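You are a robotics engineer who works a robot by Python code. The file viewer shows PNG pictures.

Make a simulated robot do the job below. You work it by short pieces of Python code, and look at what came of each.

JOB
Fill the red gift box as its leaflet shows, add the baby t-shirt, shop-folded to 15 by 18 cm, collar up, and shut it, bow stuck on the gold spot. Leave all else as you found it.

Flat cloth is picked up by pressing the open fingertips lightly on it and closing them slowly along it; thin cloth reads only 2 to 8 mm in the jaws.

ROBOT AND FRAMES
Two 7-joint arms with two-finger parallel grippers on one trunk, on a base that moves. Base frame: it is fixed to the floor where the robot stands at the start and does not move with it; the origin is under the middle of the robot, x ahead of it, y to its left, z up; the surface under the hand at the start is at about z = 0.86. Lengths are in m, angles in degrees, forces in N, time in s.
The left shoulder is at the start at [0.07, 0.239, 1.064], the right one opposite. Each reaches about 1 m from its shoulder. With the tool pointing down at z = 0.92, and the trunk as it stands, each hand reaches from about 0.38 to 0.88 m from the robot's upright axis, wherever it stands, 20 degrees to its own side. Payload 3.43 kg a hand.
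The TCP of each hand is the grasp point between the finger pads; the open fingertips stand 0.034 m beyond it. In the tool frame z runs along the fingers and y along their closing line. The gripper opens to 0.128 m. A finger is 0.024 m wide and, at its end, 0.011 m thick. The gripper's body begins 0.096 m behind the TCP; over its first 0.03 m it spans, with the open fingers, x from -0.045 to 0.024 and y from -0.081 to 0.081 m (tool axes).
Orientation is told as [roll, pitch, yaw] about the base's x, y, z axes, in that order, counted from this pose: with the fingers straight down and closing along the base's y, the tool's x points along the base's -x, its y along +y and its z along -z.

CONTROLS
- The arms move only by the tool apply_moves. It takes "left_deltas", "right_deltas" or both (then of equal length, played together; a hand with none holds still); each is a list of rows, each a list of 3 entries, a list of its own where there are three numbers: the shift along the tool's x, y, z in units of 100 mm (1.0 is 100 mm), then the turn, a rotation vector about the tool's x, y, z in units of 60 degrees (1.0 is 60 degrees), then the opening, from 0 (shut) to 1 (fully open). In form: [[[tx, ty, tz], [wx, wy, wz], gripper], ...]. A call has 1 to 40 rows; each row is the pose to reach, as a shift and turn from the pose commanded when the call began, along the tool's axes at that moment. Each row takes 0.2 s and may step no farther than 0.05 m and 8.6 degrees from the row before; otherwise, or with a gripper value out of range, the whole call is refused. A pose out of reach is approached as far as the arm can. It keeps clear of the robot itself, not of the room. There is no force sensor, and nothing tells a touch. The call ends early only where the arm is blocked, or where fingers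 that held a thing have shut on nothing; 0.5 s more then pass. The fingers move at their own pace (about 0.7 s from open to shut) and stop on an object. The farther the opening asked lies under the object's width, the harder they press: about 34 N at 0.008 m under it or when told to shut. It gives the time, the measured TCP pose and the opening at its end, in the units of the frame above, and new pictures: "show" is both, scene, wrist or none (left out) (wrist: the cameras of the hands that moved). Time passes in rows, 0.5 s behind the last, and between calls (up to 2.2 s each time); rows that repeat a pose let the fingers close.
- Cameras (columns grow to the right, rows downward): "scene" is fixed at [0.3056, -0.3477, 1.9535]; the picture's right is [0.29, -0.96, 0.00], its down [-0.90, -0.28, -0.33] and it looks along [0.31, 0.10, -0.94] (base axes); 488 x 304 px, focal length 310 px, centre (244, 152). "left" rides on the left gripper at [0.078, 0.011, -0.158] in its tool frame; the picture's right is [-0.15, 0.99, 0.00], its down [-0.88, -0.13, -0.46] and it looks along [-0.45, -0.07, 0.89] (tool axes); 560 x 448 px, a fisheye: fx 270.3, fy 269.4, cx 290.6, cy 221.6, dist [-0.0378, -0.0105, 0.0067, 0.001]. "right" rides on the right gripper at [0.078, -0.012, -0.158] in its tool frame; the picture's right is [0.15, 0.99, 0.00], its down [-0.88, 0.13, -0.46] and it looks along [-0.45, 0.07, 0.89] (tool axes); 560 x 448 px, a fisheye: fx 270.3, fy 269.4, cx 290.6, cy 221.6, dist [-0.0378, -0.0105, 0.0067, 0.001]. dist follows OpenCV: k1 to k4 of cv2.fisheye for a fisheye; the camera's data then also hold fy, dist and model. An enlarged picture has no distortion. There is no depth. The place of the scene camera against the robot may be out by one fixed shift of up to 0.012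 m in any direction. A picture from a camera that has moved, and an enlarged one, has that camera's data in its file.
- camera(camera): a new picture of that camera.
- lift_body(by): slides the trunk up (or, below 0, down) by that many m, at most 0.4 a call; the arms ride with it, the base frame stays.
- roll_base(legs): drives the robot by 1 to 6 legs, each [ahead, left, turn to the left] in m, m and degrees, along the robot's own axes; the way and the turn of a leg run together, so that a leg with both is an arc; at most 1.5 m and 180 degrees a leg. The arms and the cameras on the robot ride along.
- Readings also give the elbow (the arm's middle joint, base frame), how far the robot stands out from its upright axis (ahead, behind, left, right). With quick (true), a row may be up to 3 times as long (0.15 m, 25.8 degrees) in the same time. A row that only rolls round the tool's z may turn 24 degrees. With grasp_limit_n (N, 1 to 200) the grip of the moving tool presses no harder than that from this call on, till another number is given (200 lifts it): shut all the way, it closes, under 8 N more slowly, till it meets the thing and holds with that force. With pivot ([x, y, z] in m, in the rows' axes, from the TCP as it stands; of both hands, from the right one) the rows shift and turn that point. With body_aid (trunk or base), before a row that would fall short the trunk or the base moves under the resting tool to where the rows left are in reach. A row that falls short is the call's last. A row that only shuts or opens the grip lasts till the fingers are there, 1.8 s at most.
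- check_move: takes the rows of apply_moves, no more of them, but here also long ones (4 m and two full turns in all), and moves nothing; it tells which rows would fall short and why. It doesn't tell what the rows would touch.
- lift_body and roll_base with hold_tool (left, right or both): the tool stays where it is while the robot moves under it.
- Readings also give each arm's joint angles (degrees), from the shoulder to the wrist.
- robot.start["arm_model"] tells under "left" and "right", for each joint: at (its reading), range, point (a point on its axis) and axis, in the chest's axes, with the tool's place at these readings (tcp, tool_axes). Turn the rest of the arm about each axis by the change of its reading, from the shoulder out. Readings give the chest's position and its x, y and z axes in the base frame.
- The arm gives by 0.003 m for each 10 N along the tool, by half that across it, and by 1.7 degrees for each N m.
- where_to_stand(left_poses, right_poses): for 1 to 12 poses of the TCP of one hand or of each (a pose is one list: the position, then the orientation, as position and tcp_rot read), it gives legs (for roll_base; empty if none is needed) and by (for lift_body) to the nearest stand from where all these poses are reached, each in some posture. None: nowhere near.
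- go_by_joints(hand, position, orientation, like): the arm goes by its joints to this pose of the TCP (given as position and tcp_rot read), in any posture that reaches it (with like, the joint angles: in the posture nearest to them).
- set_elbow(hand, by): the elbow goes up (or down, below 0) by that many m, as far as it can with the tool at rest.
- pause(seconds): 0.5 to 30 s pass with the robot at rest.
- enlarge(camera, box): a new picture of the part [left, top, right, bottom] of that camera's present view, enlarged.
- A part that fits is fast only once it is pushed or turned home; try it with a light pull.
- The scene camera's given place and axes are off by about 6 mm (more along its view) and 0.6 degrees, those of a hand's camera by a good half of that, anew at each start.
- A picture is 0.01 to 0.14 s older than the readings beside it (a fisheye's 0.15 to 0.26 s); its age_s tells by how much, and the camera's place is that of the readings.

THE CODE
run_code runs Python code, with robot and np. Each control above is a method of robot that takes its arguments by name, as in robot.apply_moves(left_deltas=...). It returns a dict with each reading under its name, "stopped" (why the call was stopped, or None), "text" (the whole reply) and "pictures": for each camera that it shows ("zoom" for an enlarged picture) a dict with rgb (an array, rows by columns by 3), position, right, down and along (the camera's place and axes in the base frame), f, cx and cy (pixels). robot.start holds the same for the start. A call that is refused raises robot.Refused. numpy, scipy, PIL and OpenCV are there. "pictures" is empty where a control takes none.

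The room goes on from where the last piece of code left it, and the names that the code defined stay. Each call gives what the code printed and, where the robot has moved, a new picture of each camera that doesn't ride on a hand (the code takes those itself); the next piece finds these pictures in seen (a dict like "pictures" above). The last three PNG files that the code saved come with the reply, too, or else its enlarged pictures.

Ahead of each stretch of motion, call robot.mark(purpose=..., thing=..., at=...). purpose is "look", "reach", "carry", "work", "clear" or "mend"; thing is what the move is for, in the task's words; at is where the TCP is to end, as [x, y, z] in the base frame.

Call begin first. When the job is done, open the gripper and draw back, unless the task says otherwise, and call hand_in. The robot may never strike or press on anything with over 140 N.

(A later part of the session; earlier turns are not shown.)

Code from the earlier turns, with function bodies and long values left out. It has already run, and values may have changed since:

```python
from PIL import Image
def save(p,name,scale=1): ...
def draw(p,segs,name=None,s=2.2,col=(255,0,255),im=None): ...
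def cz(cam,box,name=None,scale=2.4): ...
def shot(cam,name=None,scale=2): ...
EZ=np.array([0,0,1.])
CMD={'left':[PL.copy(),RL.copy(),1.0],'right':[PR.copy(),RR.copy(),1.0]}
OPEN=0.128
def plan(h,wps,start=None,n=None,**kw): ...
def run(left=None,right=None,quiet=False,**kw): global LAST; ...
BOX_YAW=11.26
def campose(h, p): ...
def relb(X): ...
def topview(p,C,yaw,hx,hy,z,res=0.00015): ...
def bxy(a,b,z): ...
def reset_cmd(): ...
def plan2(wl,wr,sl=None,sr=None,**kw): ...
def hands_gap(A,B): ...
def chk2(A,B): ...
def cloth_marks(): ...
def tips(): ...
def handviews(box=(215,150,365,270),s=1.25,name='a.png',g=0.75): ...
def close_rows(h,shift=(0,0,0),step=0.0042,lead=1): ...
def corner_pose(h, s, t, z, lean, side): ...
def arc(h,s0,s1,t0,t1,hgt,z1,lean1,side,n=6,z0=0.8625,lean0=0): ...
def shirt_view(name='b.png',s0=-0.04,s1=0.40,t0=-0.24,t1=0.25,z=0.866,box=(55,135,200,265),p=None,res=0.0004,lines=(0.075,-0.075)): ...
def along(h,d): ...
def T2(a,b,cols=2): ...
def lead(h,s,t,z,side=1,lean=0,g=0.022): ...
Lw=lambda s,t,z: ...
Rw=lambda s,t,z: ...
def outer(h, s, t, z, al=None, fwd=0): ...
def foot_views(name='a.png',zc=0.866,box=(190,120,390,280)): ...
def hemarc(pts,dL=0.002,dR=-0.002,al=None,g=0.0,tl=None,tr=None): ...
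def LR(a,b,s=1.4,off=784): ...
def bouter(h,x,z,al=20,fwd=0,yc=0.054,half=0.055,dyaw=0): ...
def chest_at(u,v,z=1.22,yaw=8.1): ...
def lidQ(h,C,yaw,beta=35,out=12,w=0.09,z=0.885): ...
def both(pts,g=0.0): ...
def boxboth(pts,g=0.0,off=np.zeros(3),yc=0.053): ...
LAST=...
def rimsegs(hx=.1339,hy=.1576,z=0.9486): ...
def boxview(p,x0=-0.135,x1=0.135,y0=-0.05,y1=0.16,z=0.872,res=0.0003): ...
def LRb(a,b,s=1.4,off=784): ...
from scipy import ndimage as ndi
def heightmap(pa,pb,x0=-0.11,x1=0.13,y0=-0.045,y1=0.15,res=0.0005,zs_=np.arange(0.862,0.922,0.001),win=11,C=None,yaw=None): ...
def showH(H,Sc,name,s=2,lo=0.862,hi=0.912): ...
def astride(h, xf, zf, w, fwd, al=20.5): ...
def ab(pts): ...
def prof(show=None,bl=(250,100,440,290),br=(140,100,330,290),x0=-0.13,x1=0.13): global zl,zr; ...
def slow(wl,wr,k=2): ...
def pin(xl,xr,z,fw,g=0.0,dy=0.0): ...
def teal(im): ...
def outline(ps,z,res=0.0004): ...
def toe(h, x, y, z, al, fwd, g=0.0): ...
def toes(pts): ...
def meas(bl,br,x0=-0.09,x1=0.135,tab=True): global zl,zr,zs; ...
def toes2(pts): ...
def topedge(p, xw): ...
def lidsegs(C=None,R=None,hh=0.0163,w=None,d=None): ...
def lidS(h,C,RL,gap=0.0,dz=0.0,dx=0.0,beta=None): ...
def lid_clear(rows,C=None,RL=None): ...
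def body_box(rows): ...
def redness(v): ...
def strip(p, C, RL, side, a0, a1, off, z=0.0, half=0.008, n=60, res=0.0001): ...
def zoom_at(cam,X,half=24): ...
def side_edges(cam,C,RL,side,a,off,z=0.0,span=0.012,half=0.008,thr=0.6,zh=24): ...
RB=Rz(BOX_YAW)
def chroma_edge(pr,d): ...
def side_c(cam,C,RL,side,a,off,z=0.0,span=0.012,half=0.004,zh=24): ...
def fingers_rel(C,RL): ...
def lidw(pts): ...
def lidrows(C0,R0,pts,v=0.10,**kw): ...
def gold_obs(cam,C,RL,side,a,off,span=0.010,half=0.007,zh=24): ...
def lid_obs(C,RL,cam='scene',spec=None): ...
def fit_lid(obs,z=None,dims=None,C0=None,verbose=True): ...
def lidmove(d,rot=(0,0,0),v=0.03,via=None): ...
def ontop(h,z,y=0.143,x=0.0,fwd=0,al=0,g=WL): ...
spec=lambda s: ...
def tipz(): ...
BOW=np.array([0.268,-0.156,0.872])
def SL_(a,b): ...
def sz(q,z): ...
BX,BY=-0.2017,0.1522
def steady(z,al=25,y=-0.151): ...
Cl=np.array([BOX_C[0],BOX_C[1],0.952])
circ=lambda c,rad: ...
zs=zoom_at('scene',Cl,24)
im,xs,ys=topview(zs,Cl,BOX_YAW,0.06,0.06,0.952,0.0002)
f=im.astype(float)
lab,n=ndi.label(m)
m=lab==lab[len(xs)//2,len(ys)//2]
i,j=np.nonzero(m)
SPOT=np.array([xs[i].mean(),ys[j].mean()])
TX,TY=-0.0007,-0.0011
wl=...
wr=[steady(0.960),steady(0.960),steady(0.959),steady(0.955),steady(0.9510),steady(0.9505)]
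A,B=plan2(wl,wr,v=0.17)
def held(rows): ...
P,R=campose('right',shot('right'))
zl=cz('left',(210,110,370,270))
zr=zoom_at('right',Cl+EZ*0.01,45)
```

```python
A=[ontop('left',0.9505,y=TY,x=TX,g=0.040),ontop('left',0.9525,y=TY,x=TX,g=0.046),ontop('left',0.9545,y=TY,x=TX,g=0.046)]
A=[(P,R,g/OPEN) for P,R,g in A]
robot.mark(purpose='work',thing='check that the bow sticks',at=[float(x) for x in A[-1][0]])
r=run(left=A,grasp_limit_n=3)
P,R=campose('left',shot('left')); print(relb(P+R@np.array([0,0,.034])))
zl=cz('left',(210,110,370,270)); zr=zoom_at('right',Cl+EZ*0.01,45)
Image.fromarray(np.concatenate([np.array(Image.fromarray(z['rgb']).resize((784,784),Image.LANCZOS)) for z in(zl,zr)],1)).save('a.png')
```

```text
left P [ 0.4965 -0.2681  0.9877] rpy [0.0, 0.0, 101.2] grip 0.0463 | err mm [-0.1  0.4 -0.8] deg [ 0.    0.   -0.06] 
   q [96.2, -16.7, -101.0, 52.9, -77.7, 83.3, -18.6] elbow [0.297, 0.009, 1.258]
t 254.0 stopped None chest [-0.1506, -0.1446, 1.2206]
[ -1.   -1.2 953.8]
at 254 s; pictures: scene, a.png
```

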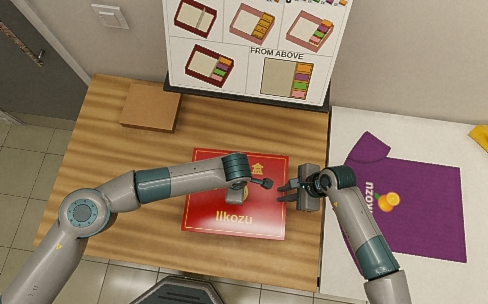

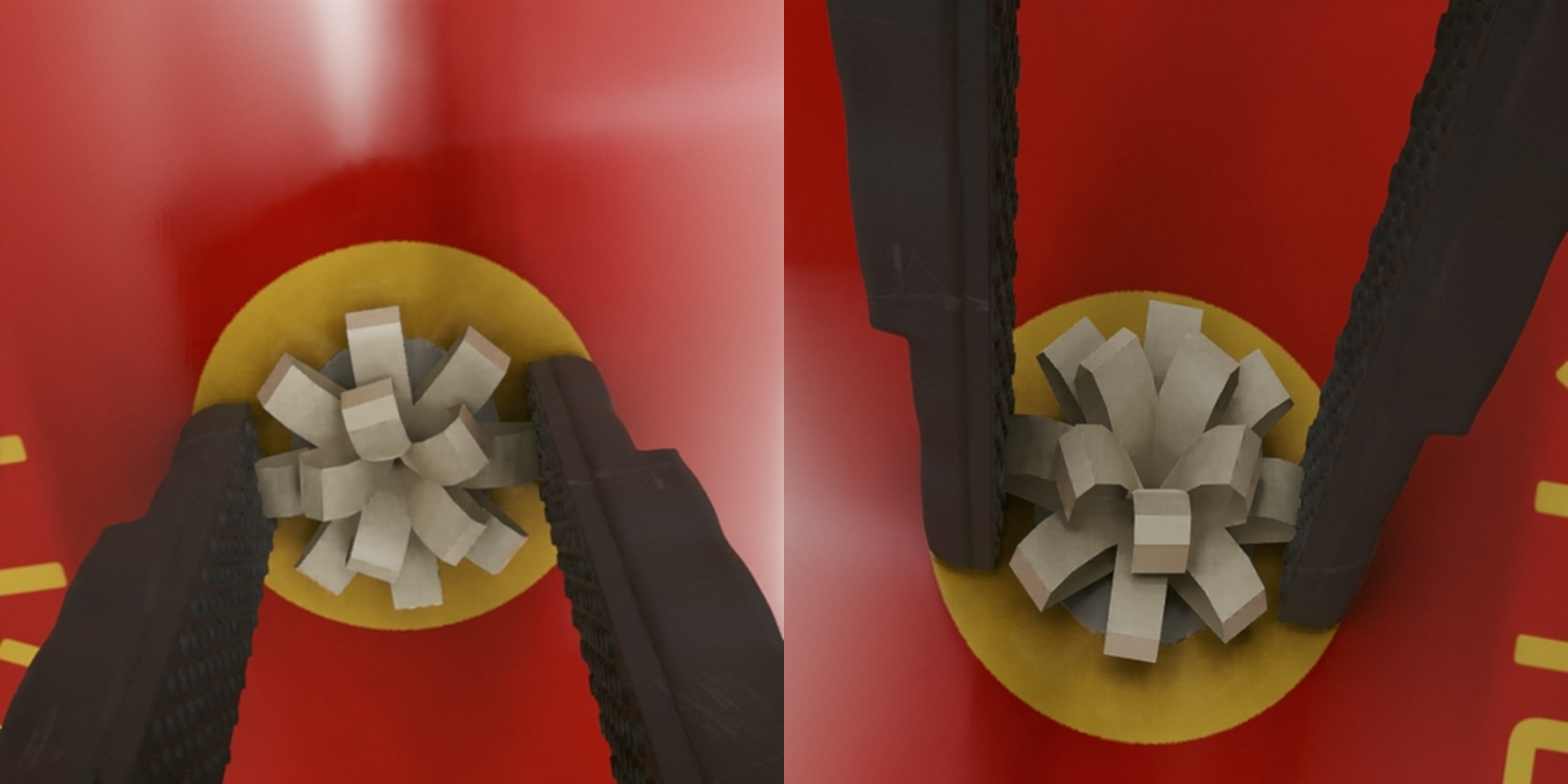

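```python
zr0=zoom_at('right',Cl+EZ*0.01,45)
A=plan('left',[(*ontop('left',0.9625,y=TY,x=TX,g=0.046),0.015)])
robot.mark(purpose='work',thing='light pull on the bow',at=[float(x) for x in A[-1][0]])
r=run(left=A)
P,R=campose('left',shot('left')); print(relb(P+R@np.array([0,0,.034])))
zl=cz('left',(210,110,370,270)); zr=zoom_at('right',Cl+EZ*0.01,45)
Image.fromarray(np.concatenate([np.array(Image.fromarray(z['rgb']).resize((700,700),Image.LANCZOS)) for z in(zr0,zr)],1)).save('a.png'); save(zl,'b.png',1.3)
```

```text
left P [ 0.4971 -0.2678  0.9961] rpy [0.0, 0.0, 101.3] grip 0.0463 | err mm [ 0.5  0.7 -0.4] deg [0.   0.   0.04] 
   q [96.8, -16.6, -100.5, 52.7, -77.4, 83.9, -18.7] elbow [0.297, 0.009, 1.263]
t 255.1 stopped None chest [-0.1506, -0.1446, 1.2207]
[ -0.3  -0.9 962.1]
at 255 s; pictures: scene, a.png, b.png
```

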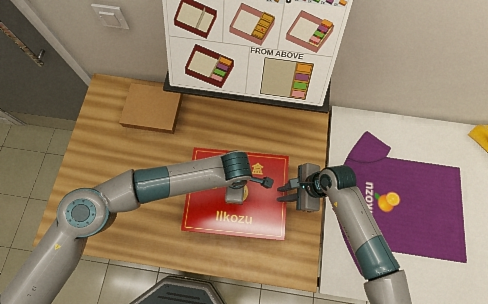

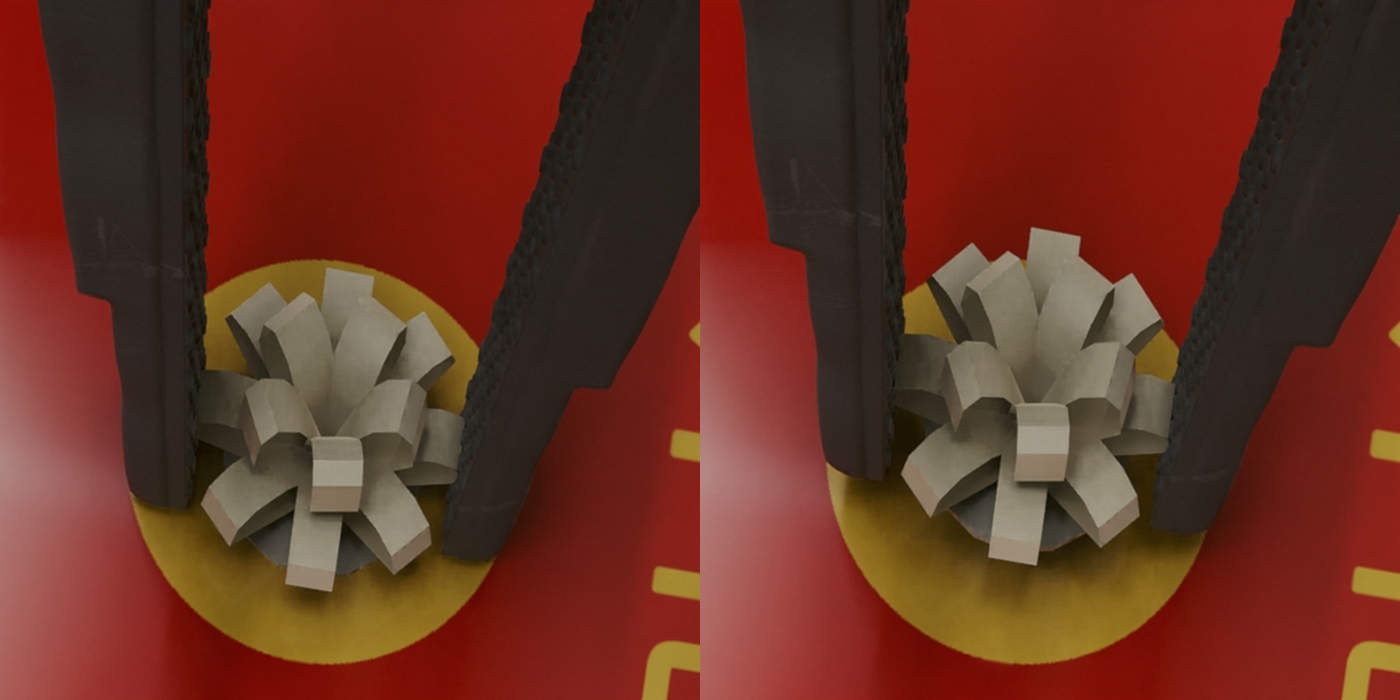

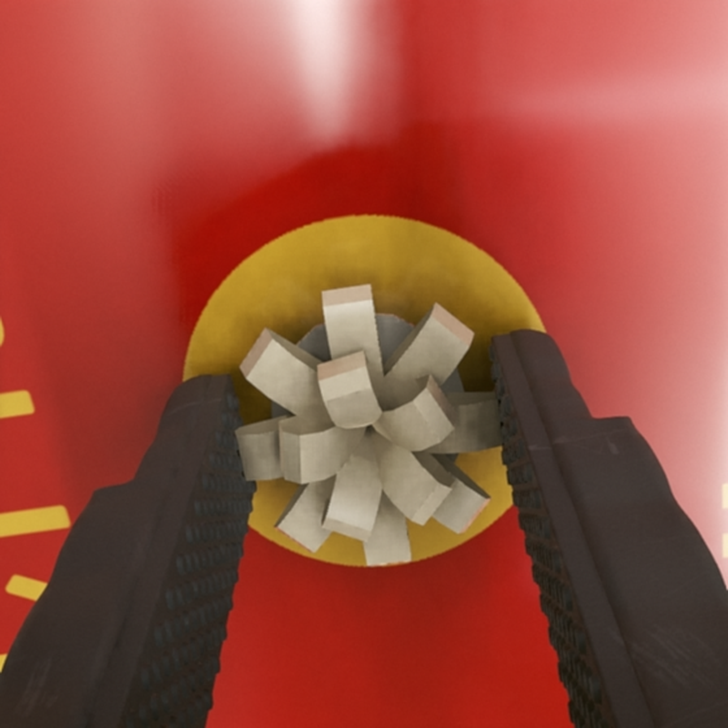

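```python
o_=lambda z,g,sp: (*ontop('left',z,y=TY+0.0008,x=TX+0.0004,g=g),sp)
A=plan('left',[o_(0.976,0.046,0.05),o_(0.960,0.046,0.05),o_(0.9535,0.046,0.025),o_(0.9535,0.055,0.02),o_(0.957,0.062,0.02),o_(0.979,0.060,0.06),o_(0.981,0.035,0.02),o_(0.979,0.012,0.02),o_(0.977,0.012,0.02)])
print(len(A),[round(a[2]*OPEN,3) for a in A])
robot.mark(purpose='mend',thing='set the bow on the gold spot again',at=[float(x) for x in A[-1][0]])
r=run(left=A)
P,R=campose('left',shot('left')); print(relb(P+R@np.array([0,0,.034])))
zl=cz('left',(210,110,370,270)); zr=zoom_at('right',Cl+EZ*0.01,45)
Image.fromarray(np.concatenate([np.array(Image.fromarray(z['rgb']).resize((700,700),Image.LANCZOS)) for z in(zl,zr)],1)).save('a.png')
```

```text
13 [0.046, 0.046, 0.046, 0.046, 0.046, 0.054, 0.06, 0.061, 0.06, 0.043, 0.021, 0.012, 0.012]
left P [ 0.4976 -0.2665  1.0129] rpy [0.1, 0.0, 101.3] grip 0.0125 | err mm [0.7 1.2 1.9] deg [-0.02  0.1   0.04] 
   q [98.0, -16.4, -99.6, 52.6, -76.7, 85.2, -19.0] elbow [0.296, 0.01, 1.272]
t 260.3 stopped None chest [-0.1506, -0.1447, 1.2208]
[  0.5   0.2 978.9]
at 260 s; pictures: scene, a.png
```

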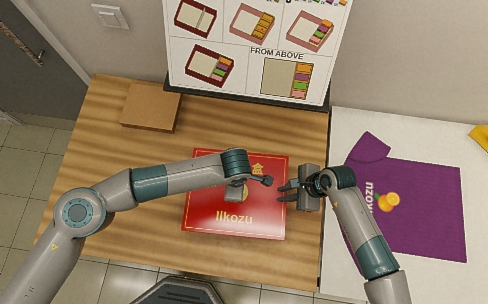

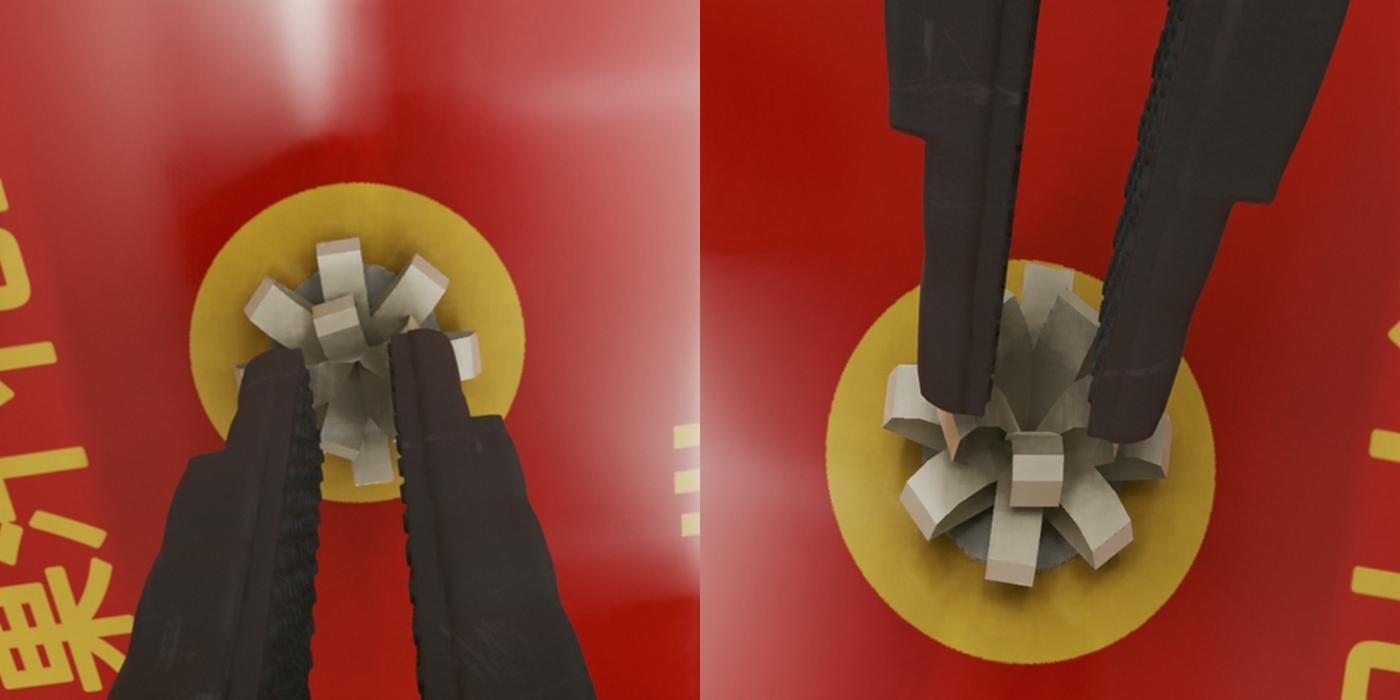

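```python
A=plan('left',[o_(0.9722,0.012,0.01)]); A+=[A[-1]]*2
robot.mark(purpose='work',thing='press the bow onto the gold spot',at=[float(x) for x in A[-1][0]])
r=run(left=A)
P,R=campose('left',shot('left')); print(relb(P+R@np.array([0,0,.034])))
zl=cz('left',(210,110,370,270)); zr=zoom_at('right',Cl+EZ*0.01,45)
Image.fromarray(np.concatenate([np.array(Image.fromarray(z['rgb']).resize((700,700),Image.LANCZOS)) for z in(zl,zr)],1)).save('a.png')
```

```text
left P [ 0.4976 -0.2665  1.0127] rpy [0.1, 0.0, 101.3] grip 0.0122 | err mm [0.7 1.2 6.5] deg [-0.02  0.1   0.04] 
   q [97.9, -16.7, -99.6, 52.0, -76.8, 85.3, -19.3] elbow [0.296, 0.009, 1.271]
t 261.5 stopped None chest [-0.1519, -0.1442, 1.2209]
[  0.5   0.2 978.8]
at 262 s; pictures: scene, a.png
```

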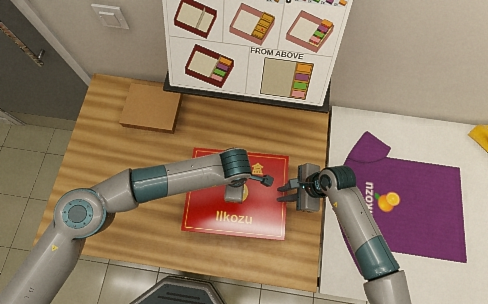

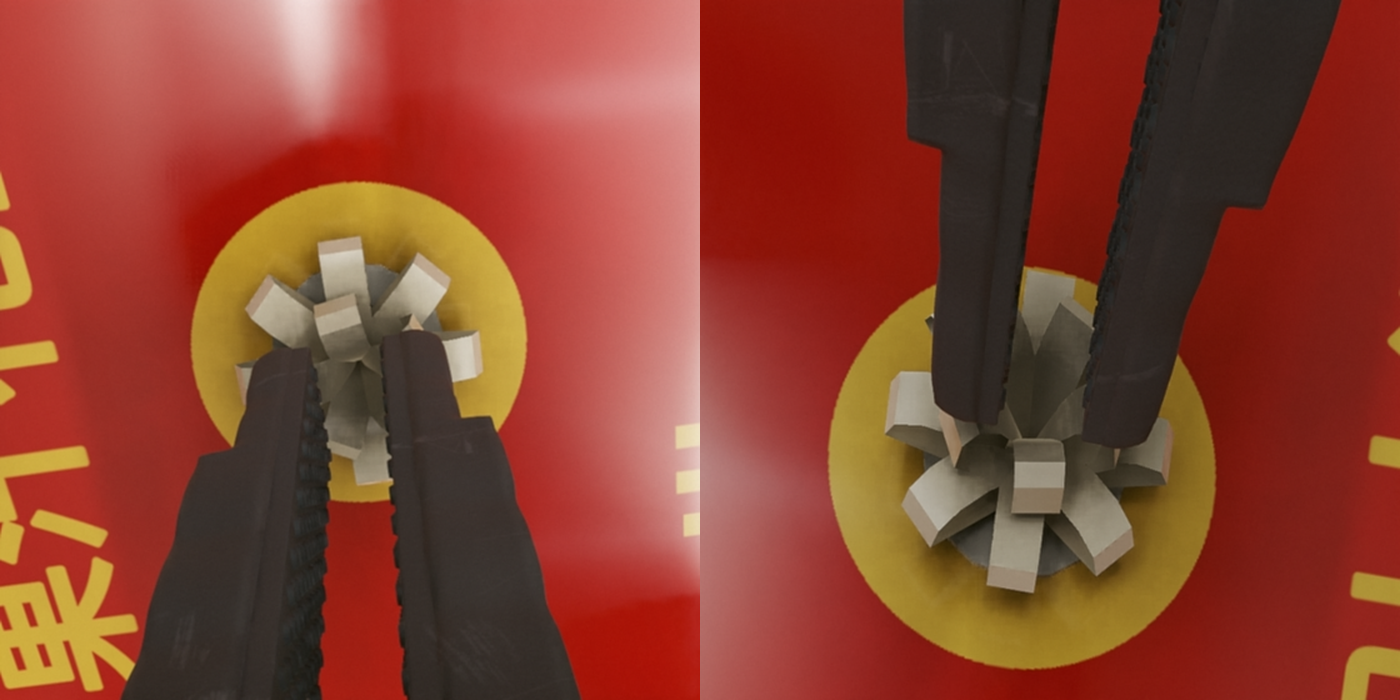

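```python
A=plan('left',[o_(0.982,0.012,0.04),o_(0.985,0.04,0.02),o_(0.983,0.063,0.02),o_(0.978,0.063,0.04),o_(0.957,0.063,0.06)])
print([(round(a[2]*OPEN,3),round(a[0][2]-0.034,4)) for a in A])
robot.mark(purpose='work',thing='light pull on the bow',at=[float(x) for x in A[-1][0]])
r=run(left=A,grasp_limit_n=8,quiet=True); print(LAST['left_grip_width'])
zr0=zoom_at('right',Cl+EZ*0.01,45)
P,R,_=CMD['left']; r=run(left=[(P,R,0.050/OPEN)],grasp_limit_n=2)
zr1=zoom_at('right',Cl+EZ*0.01,45)
Image.fromarray(np.concatenate([np.array(Image.fromarray(z['rgb']).resize((700,700),Image.LANCZOS)) for z in(zr0,zr1)],1)).save('a.png')
```

```text
[(0.012, np.float64(0.9775)), (0.021, np.float64(0.9833)), (0.047, np.float64(0.9848)), (0.063, np.float64(0.982)), (0.063, np.float64(0.9759)), (0.063, np.float64(0.9646)), (0.063, np.float64(0.957))]
0.0631
left P [ 0.4973 -0.2662  0.9905] rpy [0.1, 0.0, 101.3] grip 0.0502 | err mm [ 0.4  1.5 -0.5] deg [-0.02  0.1   0.04] 
   q [96.2, -16.4, -100.5, 52.9, -77.8, 83.7, -18.7] elbow [0.297, 0.011, 1.259]
t 264.4 stopped None chest [-0.1505, -0.1446, 1.2207]
at 264 s; pictures: scene, a.png
```

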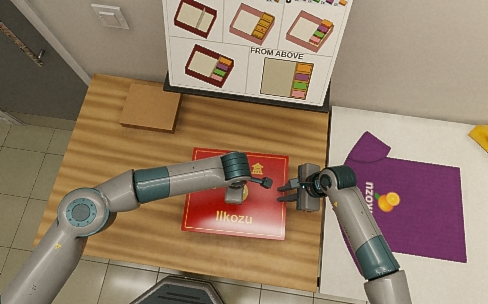

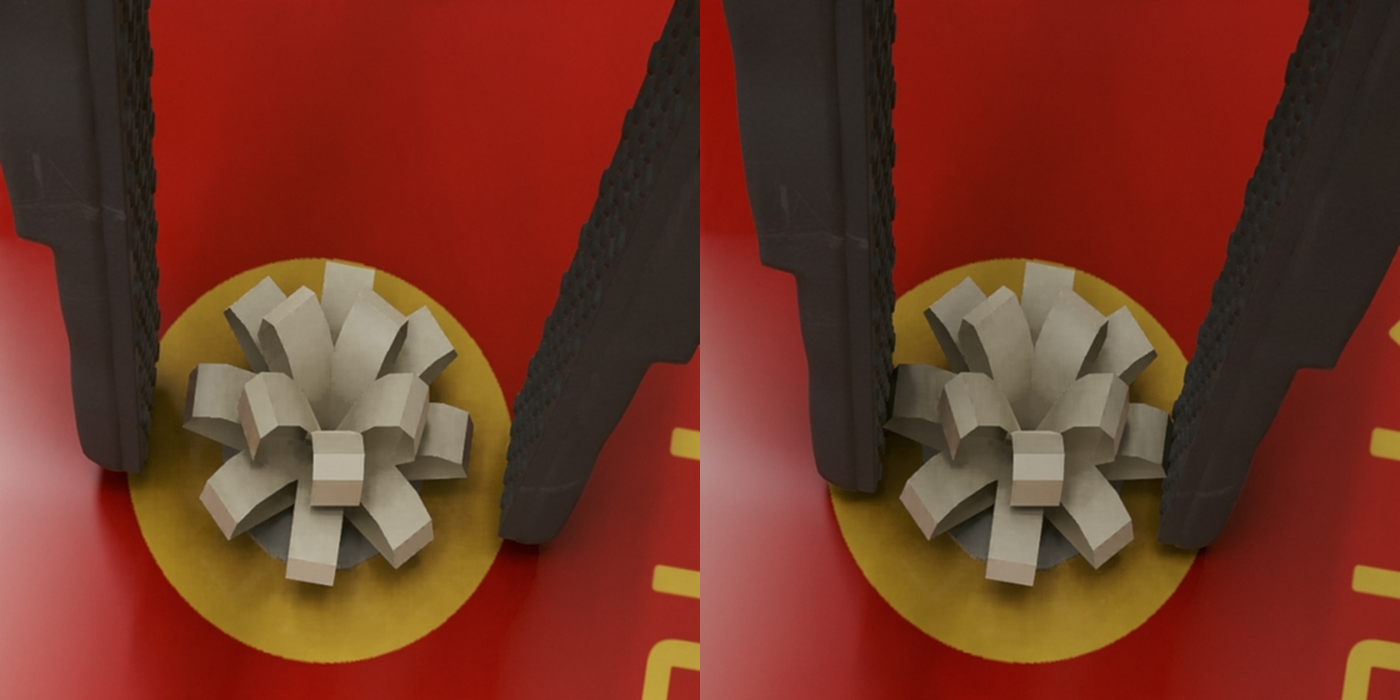

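```python
A=plan('left',[o_(0.965,0.050,0.015)])
robot.mark(purpose='work',thing='light pull on the bow',at=[float(x) for x in A[-1][0]])
r=run(left=A)
zr2=zoom_at('right',Cl+EZ*0.01,45)
Image.fromarray(np.concatenate([np.array(Image.fromarray(z['rgb']).resize((700,700),Image.LANCZOS)) for z in(zr1,zr2)],1)).save('a.png')
zl=cz('left',(210,110,370,270),'b.png',1.4)
```

```text
left P [ 0.4973 -0.2668  0.9986] rpy [0.2, 0.0, 101.3] grip 0.0502 | err mm [ 0.4  0.9 -0.4] deg [-0.04  0.2   0.04] 
   q [96.8, -16.5, -100.1, 52.7, -77.4, 84.3, -18.8] elbow [0.297, 0.0099, 1.263]
t 265.6 stopped None chest [-0.1505, -0.1446, 1.2207]
at 266 s; pictures: scene, a.png, b.png
```

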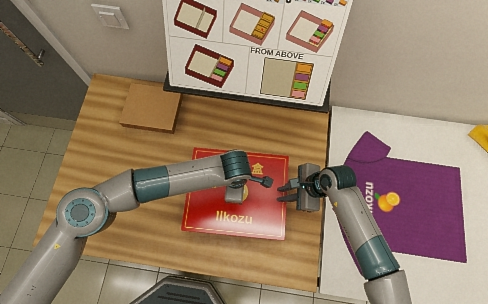

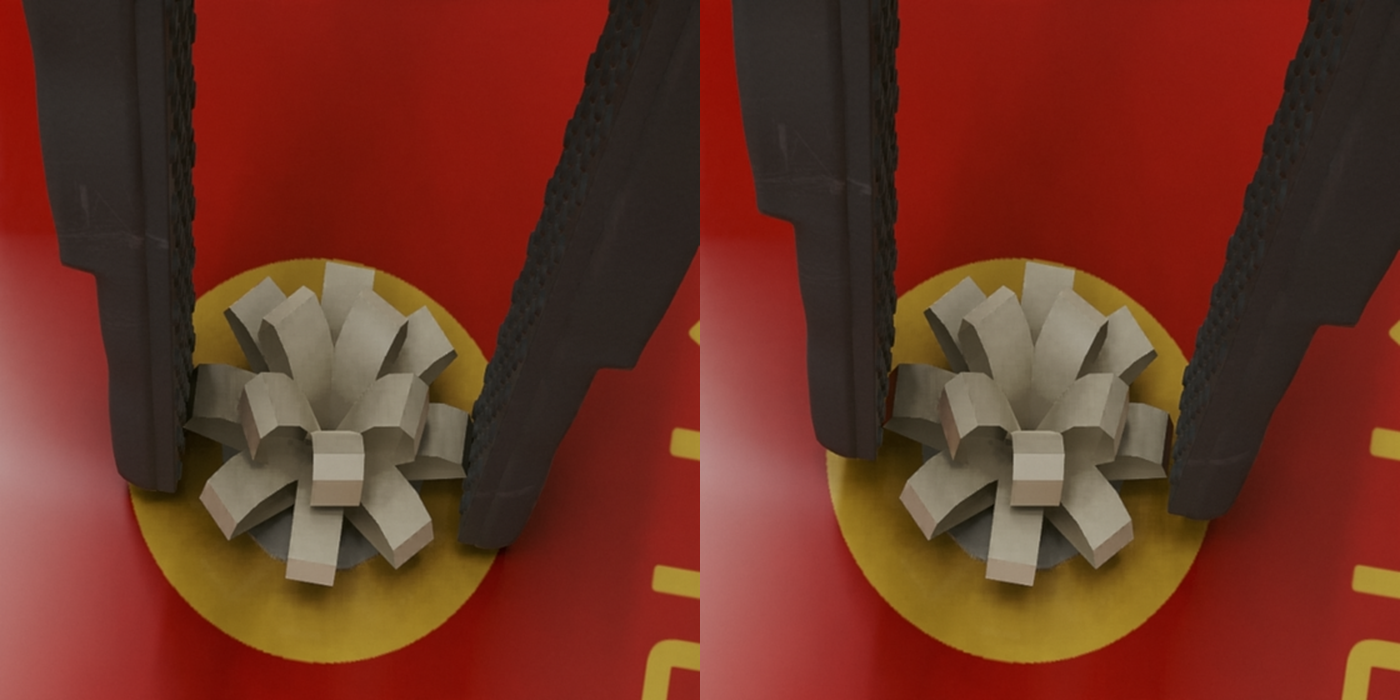

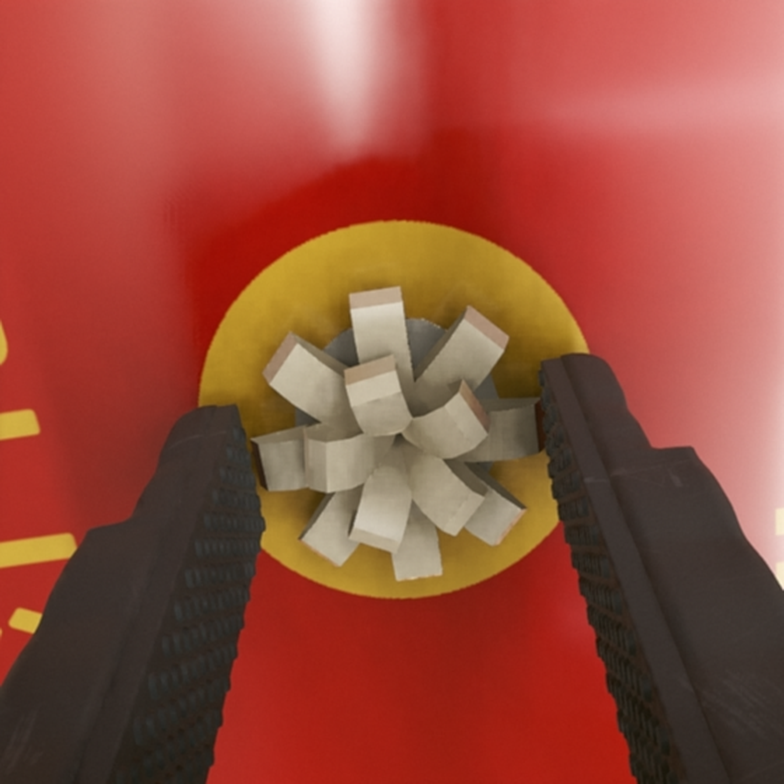

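```python
im,xs,ys=topview(zl,Cl,BOX_YAW,0.04,0.04,0.9615,0.0001); f=im.astype(float); white=(f[...,2]>0.72*f[...,0])&(f[...,0]>95)
white=ndi.binary_opening(white,iterations=4); i,j=np.nonzero(white); print('x',xs[i].min()*1000,xs[i].max()*1000,'y',ys[j].min()*1000,ys[j].max()*1000)
Image.fromarray(im).save('c.png')
P,R,_=CMD['left']
robot.mark(purpose='work',thing='light pull on the bow',at=[float(x) for x in P+EZ*0.005])
r=run(left=[(P,R,0.0445/OPEN)],grasp_limit_n=1)
zr3=zoom_at('right',Cl+EZ*0.01,45)
Image.fromarray(np.concatenate([np.array(Image.fromarray(z['rgb']).resize((700,700),Image.LANCZOS)) for z in(zr2,zr3)],1)).save('a.png')
```

```text
x -21.600000000001764 24.29999999999955 y -26.600000000001906 27.49999999999964
left P [ 0.497  -0.2664  0.9987] rpy [0.3, 0.0, 101.3] grip 0.0468 | err mm [ 0.1  1.3 -0.3] deg [-0.06  0.29  0.04] 
   q [96.8, -16.5, -100.1, 52.7, -77.4, 84.4, -18.8] elbow [0.297, 0.0099, 1.263]
t 266.3 stopped None chest [-0.1505, -0.1446, 1.2207]
at 266 s; pictures: scene, c.png, a.png
```

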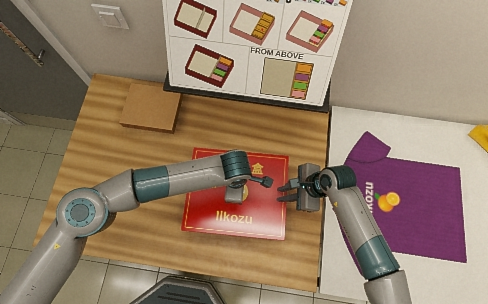

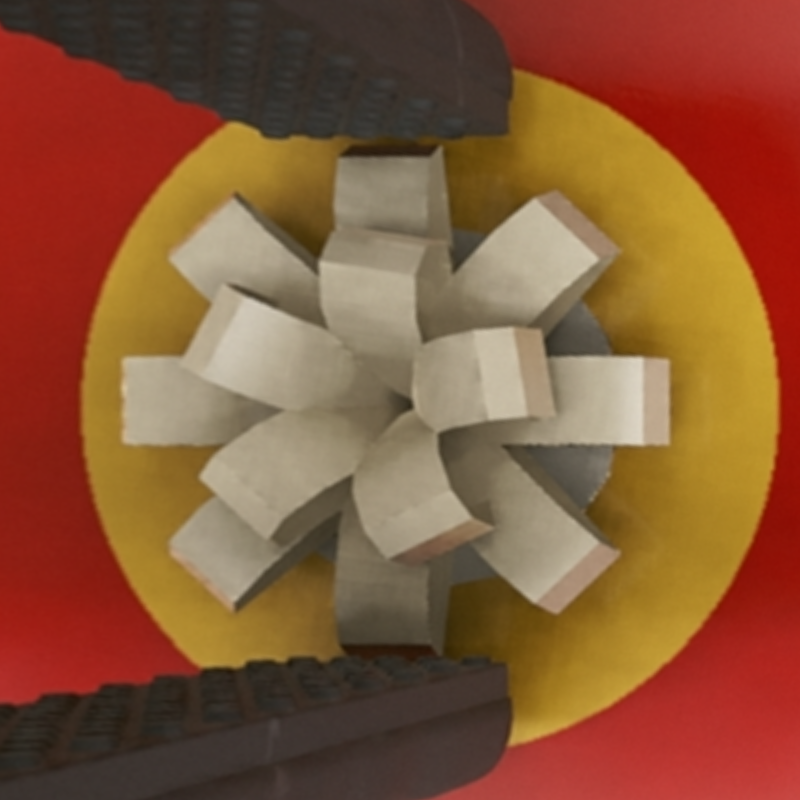

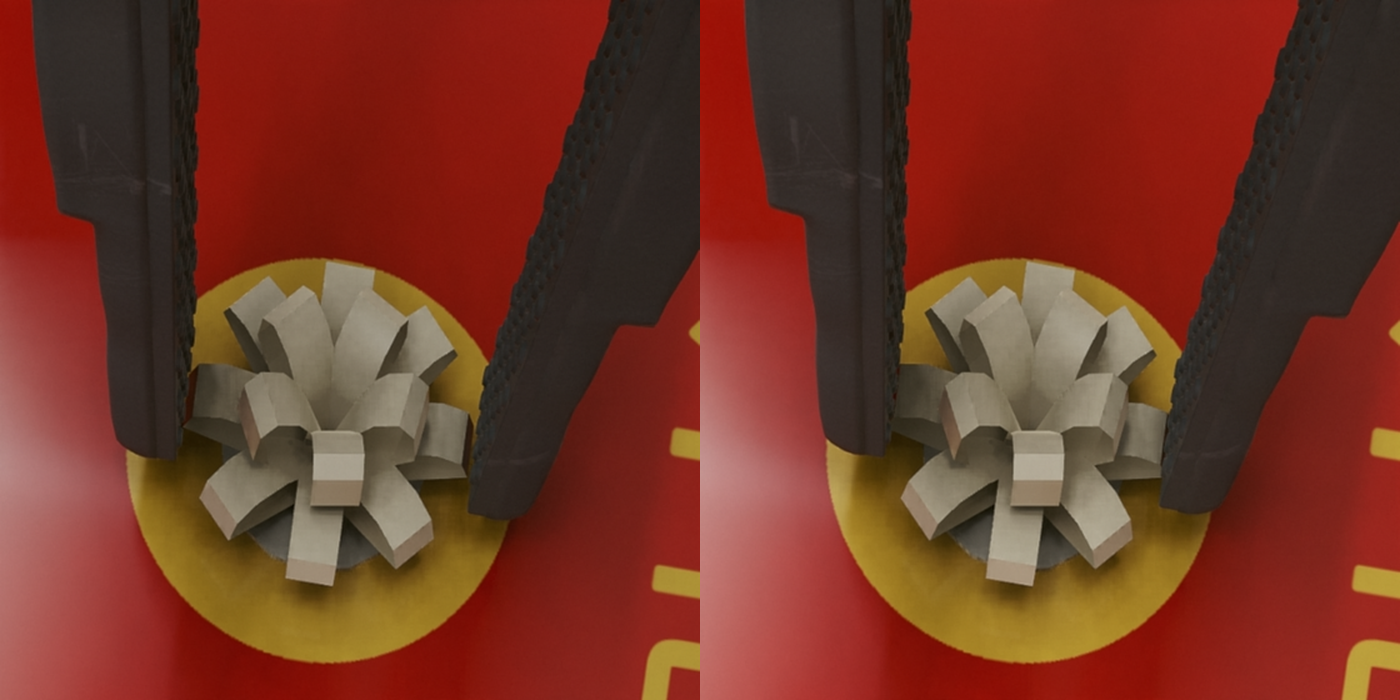

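```python
A=plan('left',[o_(0.971,0.0445,0.012)]); A=[(P,R,0.0445/OPEN) for P,R,g in A]
r=run(left=A)
zr4=zoom_at('right',Cl+EZ*0.01,45)
Image.fromarray(np.concatenate([np.array(Image.fromarray(z['rgb']).resize((700,700),Image.LANCZOS)) for z in(zr3,zr4)],1)).save('a.png')
zl=cz('left',(210,110,370,270),'b.png',1.4)
```

```text
left P [ 0.497  -0.2672  1.0048] rpy [-0.2, -0.2, 101.2] grip 0.0451 | err mm [ 0.1  0.5 -0.2] deg [ 0.24 -0.16 -0.06] 
   q [97.4, -16.6, -99.9, 52.8, -77.4, 84.7, -18.6] elbow [0.296, 0.0091, 1.267]
t 267.8 stopped None chest [-0.1505, -0.1447, 1.2207]
at 268 s; pictures: scene, a.png, b.png
```

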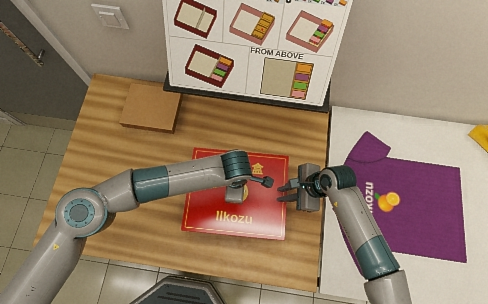

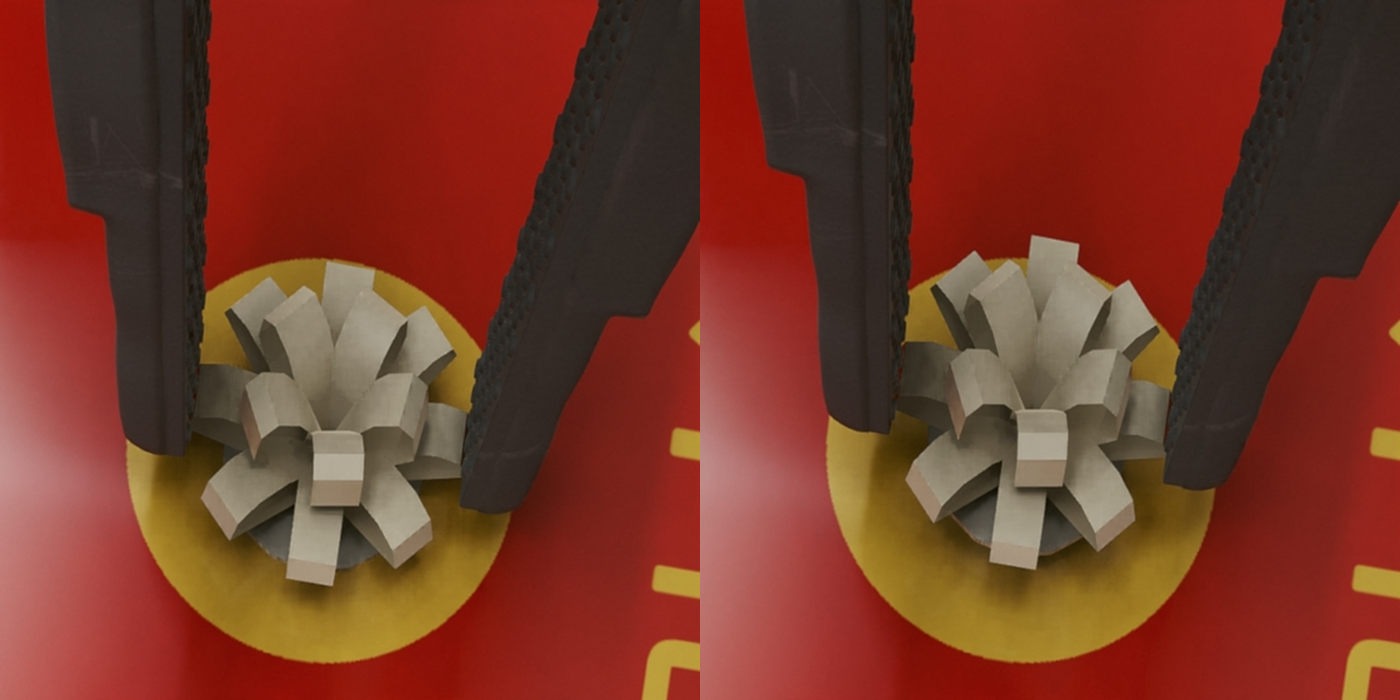

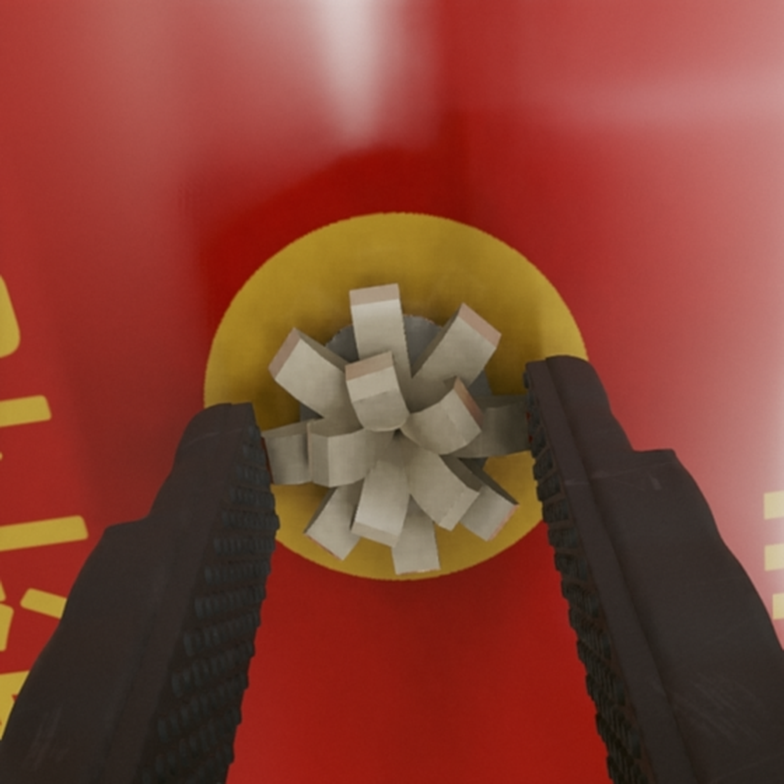

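```python
A=plan('left',[o_(0.985,0.0445,0.05),o_(0.971,0.0445,0.05),o_(0.9642,0.0445,0.02)]); A=[(P,R,0.0445/OPEN) for P,R,g in A]
robot.mark(purpose='mend',thing='set the bow on the gold spot again',at=[float(x) for x in A[-1][0]])
r=run(left=A,quiet=True)
zr5=zoom_at('right',Cl+EZ*0.01,45)
A=plan('left',[o_(0.9642,0.056,0.02),o_(0.967,0.058,0.02),o_(0.985,0.057,0.06),o_(0.986,0.035,0.02),o_(0.984,0.02,0.02),o_(0.9795,0.02,0.02),o_(0.9718,0.02,0.012)]); A+=[A[-1]]*5
robot.mark(purpose='work',thing='press the bow onto the gold spot',at=[float(x) for x in A[-1][0]])
r=run(left=A,grasp_limit_n=10)
P,R=campose('left',shot('left')); print(relb(P+R@np.array([0,0,.034])))
zr6=zoom_at('right',Cl+EZ*0.01,45)
Image.fromarray(np.concatenate([np.array(Image.fromarray(z['rgb']).resize((700,700),Image.LANCZOS)) for z in(zr5,zr6)],1)).save('a.png')
```

```text
left P [ 0.4972 -0.2668  1.0077] rpy [0.1, -0.1, 101.3] grip 0.0341 | err mm [0.3 0.9 1.9] deg [0.08 0.12 0.04] 
   q [97.4, -16.6, -99.6, 52.4, -77.2, 85.2, -19.0] elbow [0.296, 0.009, 1.268]
t 273.0 stopped None chest [-0.151, -0.1445, 1.2207]
[ -0.1  -0.  973.7]
at 273 s; pictures: scene, a.png
```

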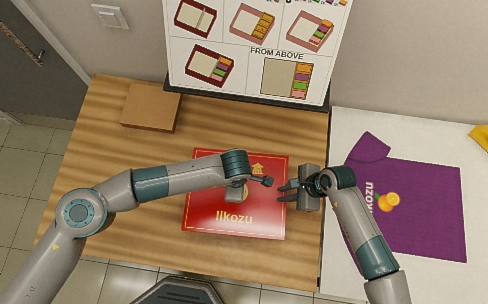

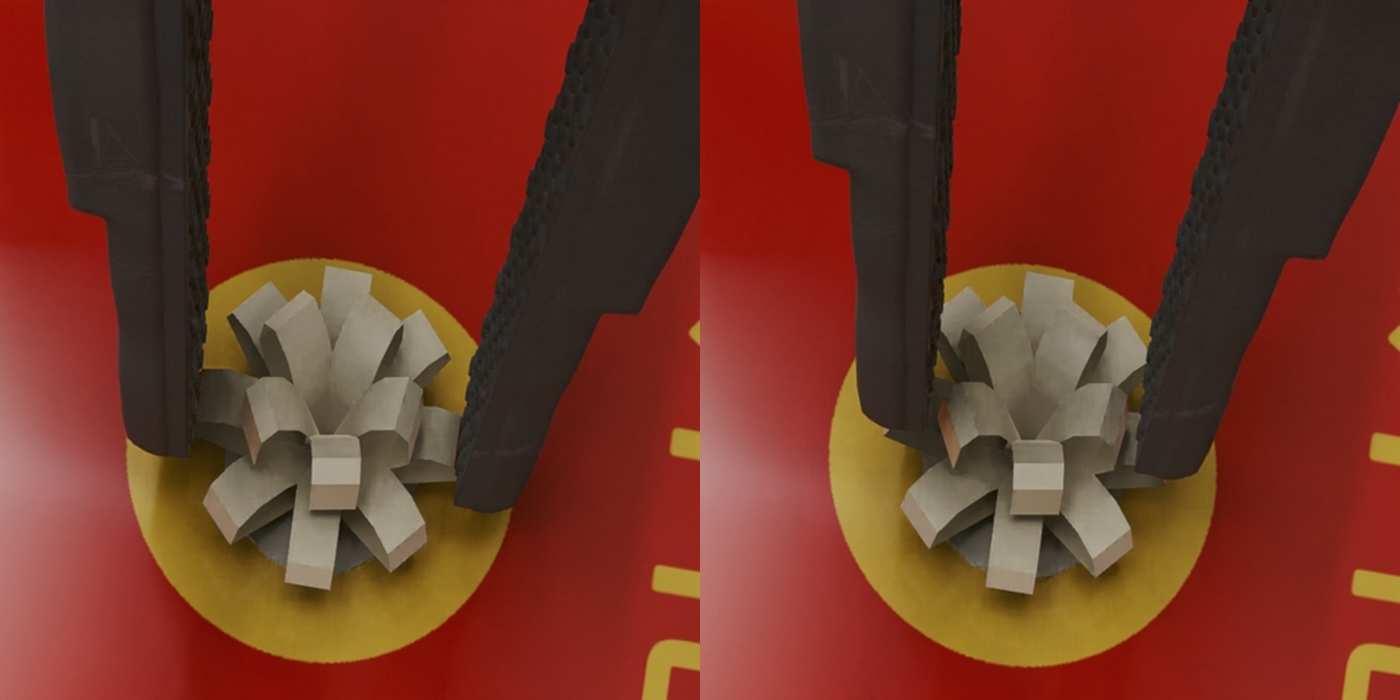

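```python
A=plan('left',[o_(0.9735,0.040,0.02),o_(0.984,0.040,0.05),o_(0.984,0.012,0.02)])
A+=[A[-1]]
robot.mark(purpose='mend',thing='press the bow onto the gold spot',at=[float(x) for x in A[-1][0]])
r=run(left=A,grasp_limit_n=20,quiet=True); print('grip',LAST['left_grip_width'])
zl=cz('left',(210,110,370,270)); zr7=zoom_at('right',Cl+EZ*0.01,45)
if LAST['left_grip_width']<0.02:
    A=plan('left',[o_(0.9795,0.012,0.02),o_(0.9645,0.012,0.014)]); A+=[A[-1]]*4
    robot.mark(purpose='work',thing='press the bow onto the gold spot',at=[float(x) for x in A[-1][0]])
    r=run(left=A)
    P,R=campose('left',shot('left')); print(relb(P+R@np.array([0,0,.034])))
zr8=zoom_at('right',Cl+EZ*0.01,45)
Image.fromarray(np.concatenate([np.array(Image.fromarray(z['rgb']).resize((700,700),Image.LANCZOS)) for z in(zr7,zr8)],1)).save('a.png')
```

```text
grip 0.0118
left P [ 0.4977 -0.2663  1.0123] rpy [0.0, 0.2, 101.3] grip 0.0118 | err mm [ 0.8  1.4 13.8] deg [-0.2  -0.04  0.04] 
   q [97.5, -16.7, -99.3, 51.7, -77.2, 85.3, -19.5] elbow [0.296, 0.008, 1.268]
t 277.9 stopped None chest [-0.1535, -0.1438, 1.2208]
[  0.6   0.3 978.5]
at 278 s; pictures: scene, a.png
```

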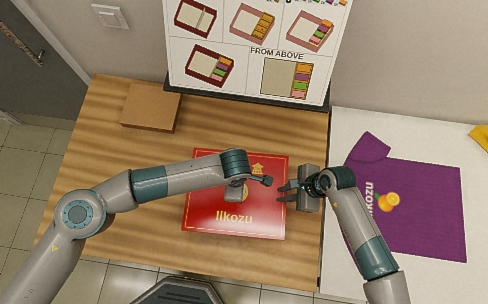

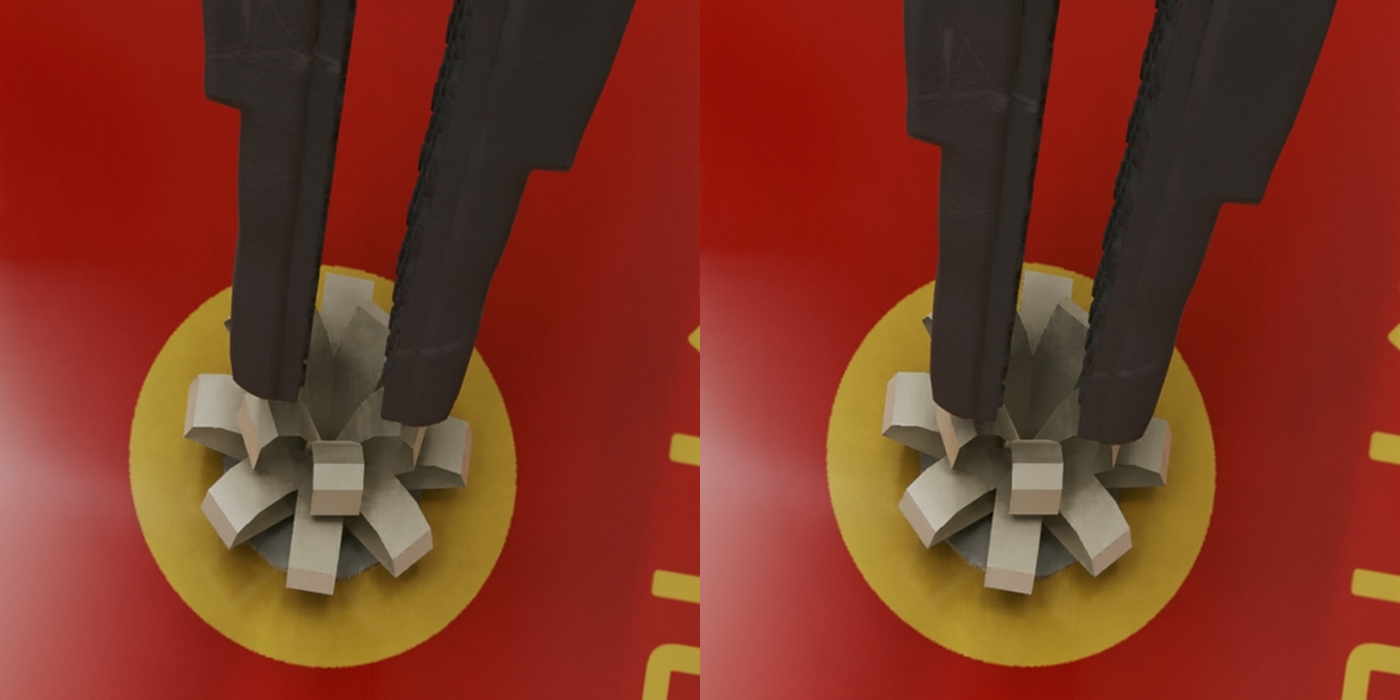

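```python
A=plan('left',[o_(0.982,0.012,0.05),o_(0.985,0.04,0.02),o_(0.984,0.057,0.02),o_(0.981,0.057,0.02),o_(0.958,0.057,0.06)])
robot.mark(purpose='work',thing='light pull on the bow',at=[float(x) for x in A[-1][0]])
r=run(left=A,quiet=True); print(LAST['left_grip_width'])
zr9=zoom_at('right',Cl+EZ*0.01,45); zl9=cz('left',(225,130,355,260))
P,R,_=CMD['left']; r=run(left=[(P,R,0.0478/OPEN)],grasp_limit_n=2)
zr10=zoom_at('right',Cl+EZ*0.01,45); zl10=cz('left',(225,130,355,260))
Image.fromarray(np.concatenate([np.array(Image.fromarray(z['rgb']).resize((700,700),Image.LANCZOS)) for z in(zr9,zr10)],1)).save('a.png')
Image.fromarray(np.concatenate([topview(z,Cl,BOX_YAW,0.035,0.035,0.9615,0.0001)[0] for z in(zl9,zl10)],1)).save('b.png')
```

```text
0.0571
left P [ 0.4972 -0.2664  0.9918] rpy [0.2, 0.2, 101.3] grip 0.0473 | err mm [ 0.3  1.3 -0.2] deg [-0.24  0.16  0.04] 
   q [96.2, -16.3, -100.1, 53.1, -78.1, 83.9, -18.6] elbow [0.298, 0.012, 1.258]
t 281.6 stopped None chest [-0.1503, -0.1445, 1.2207]
at 282 s; pictures: scene, a.png, b.png
```

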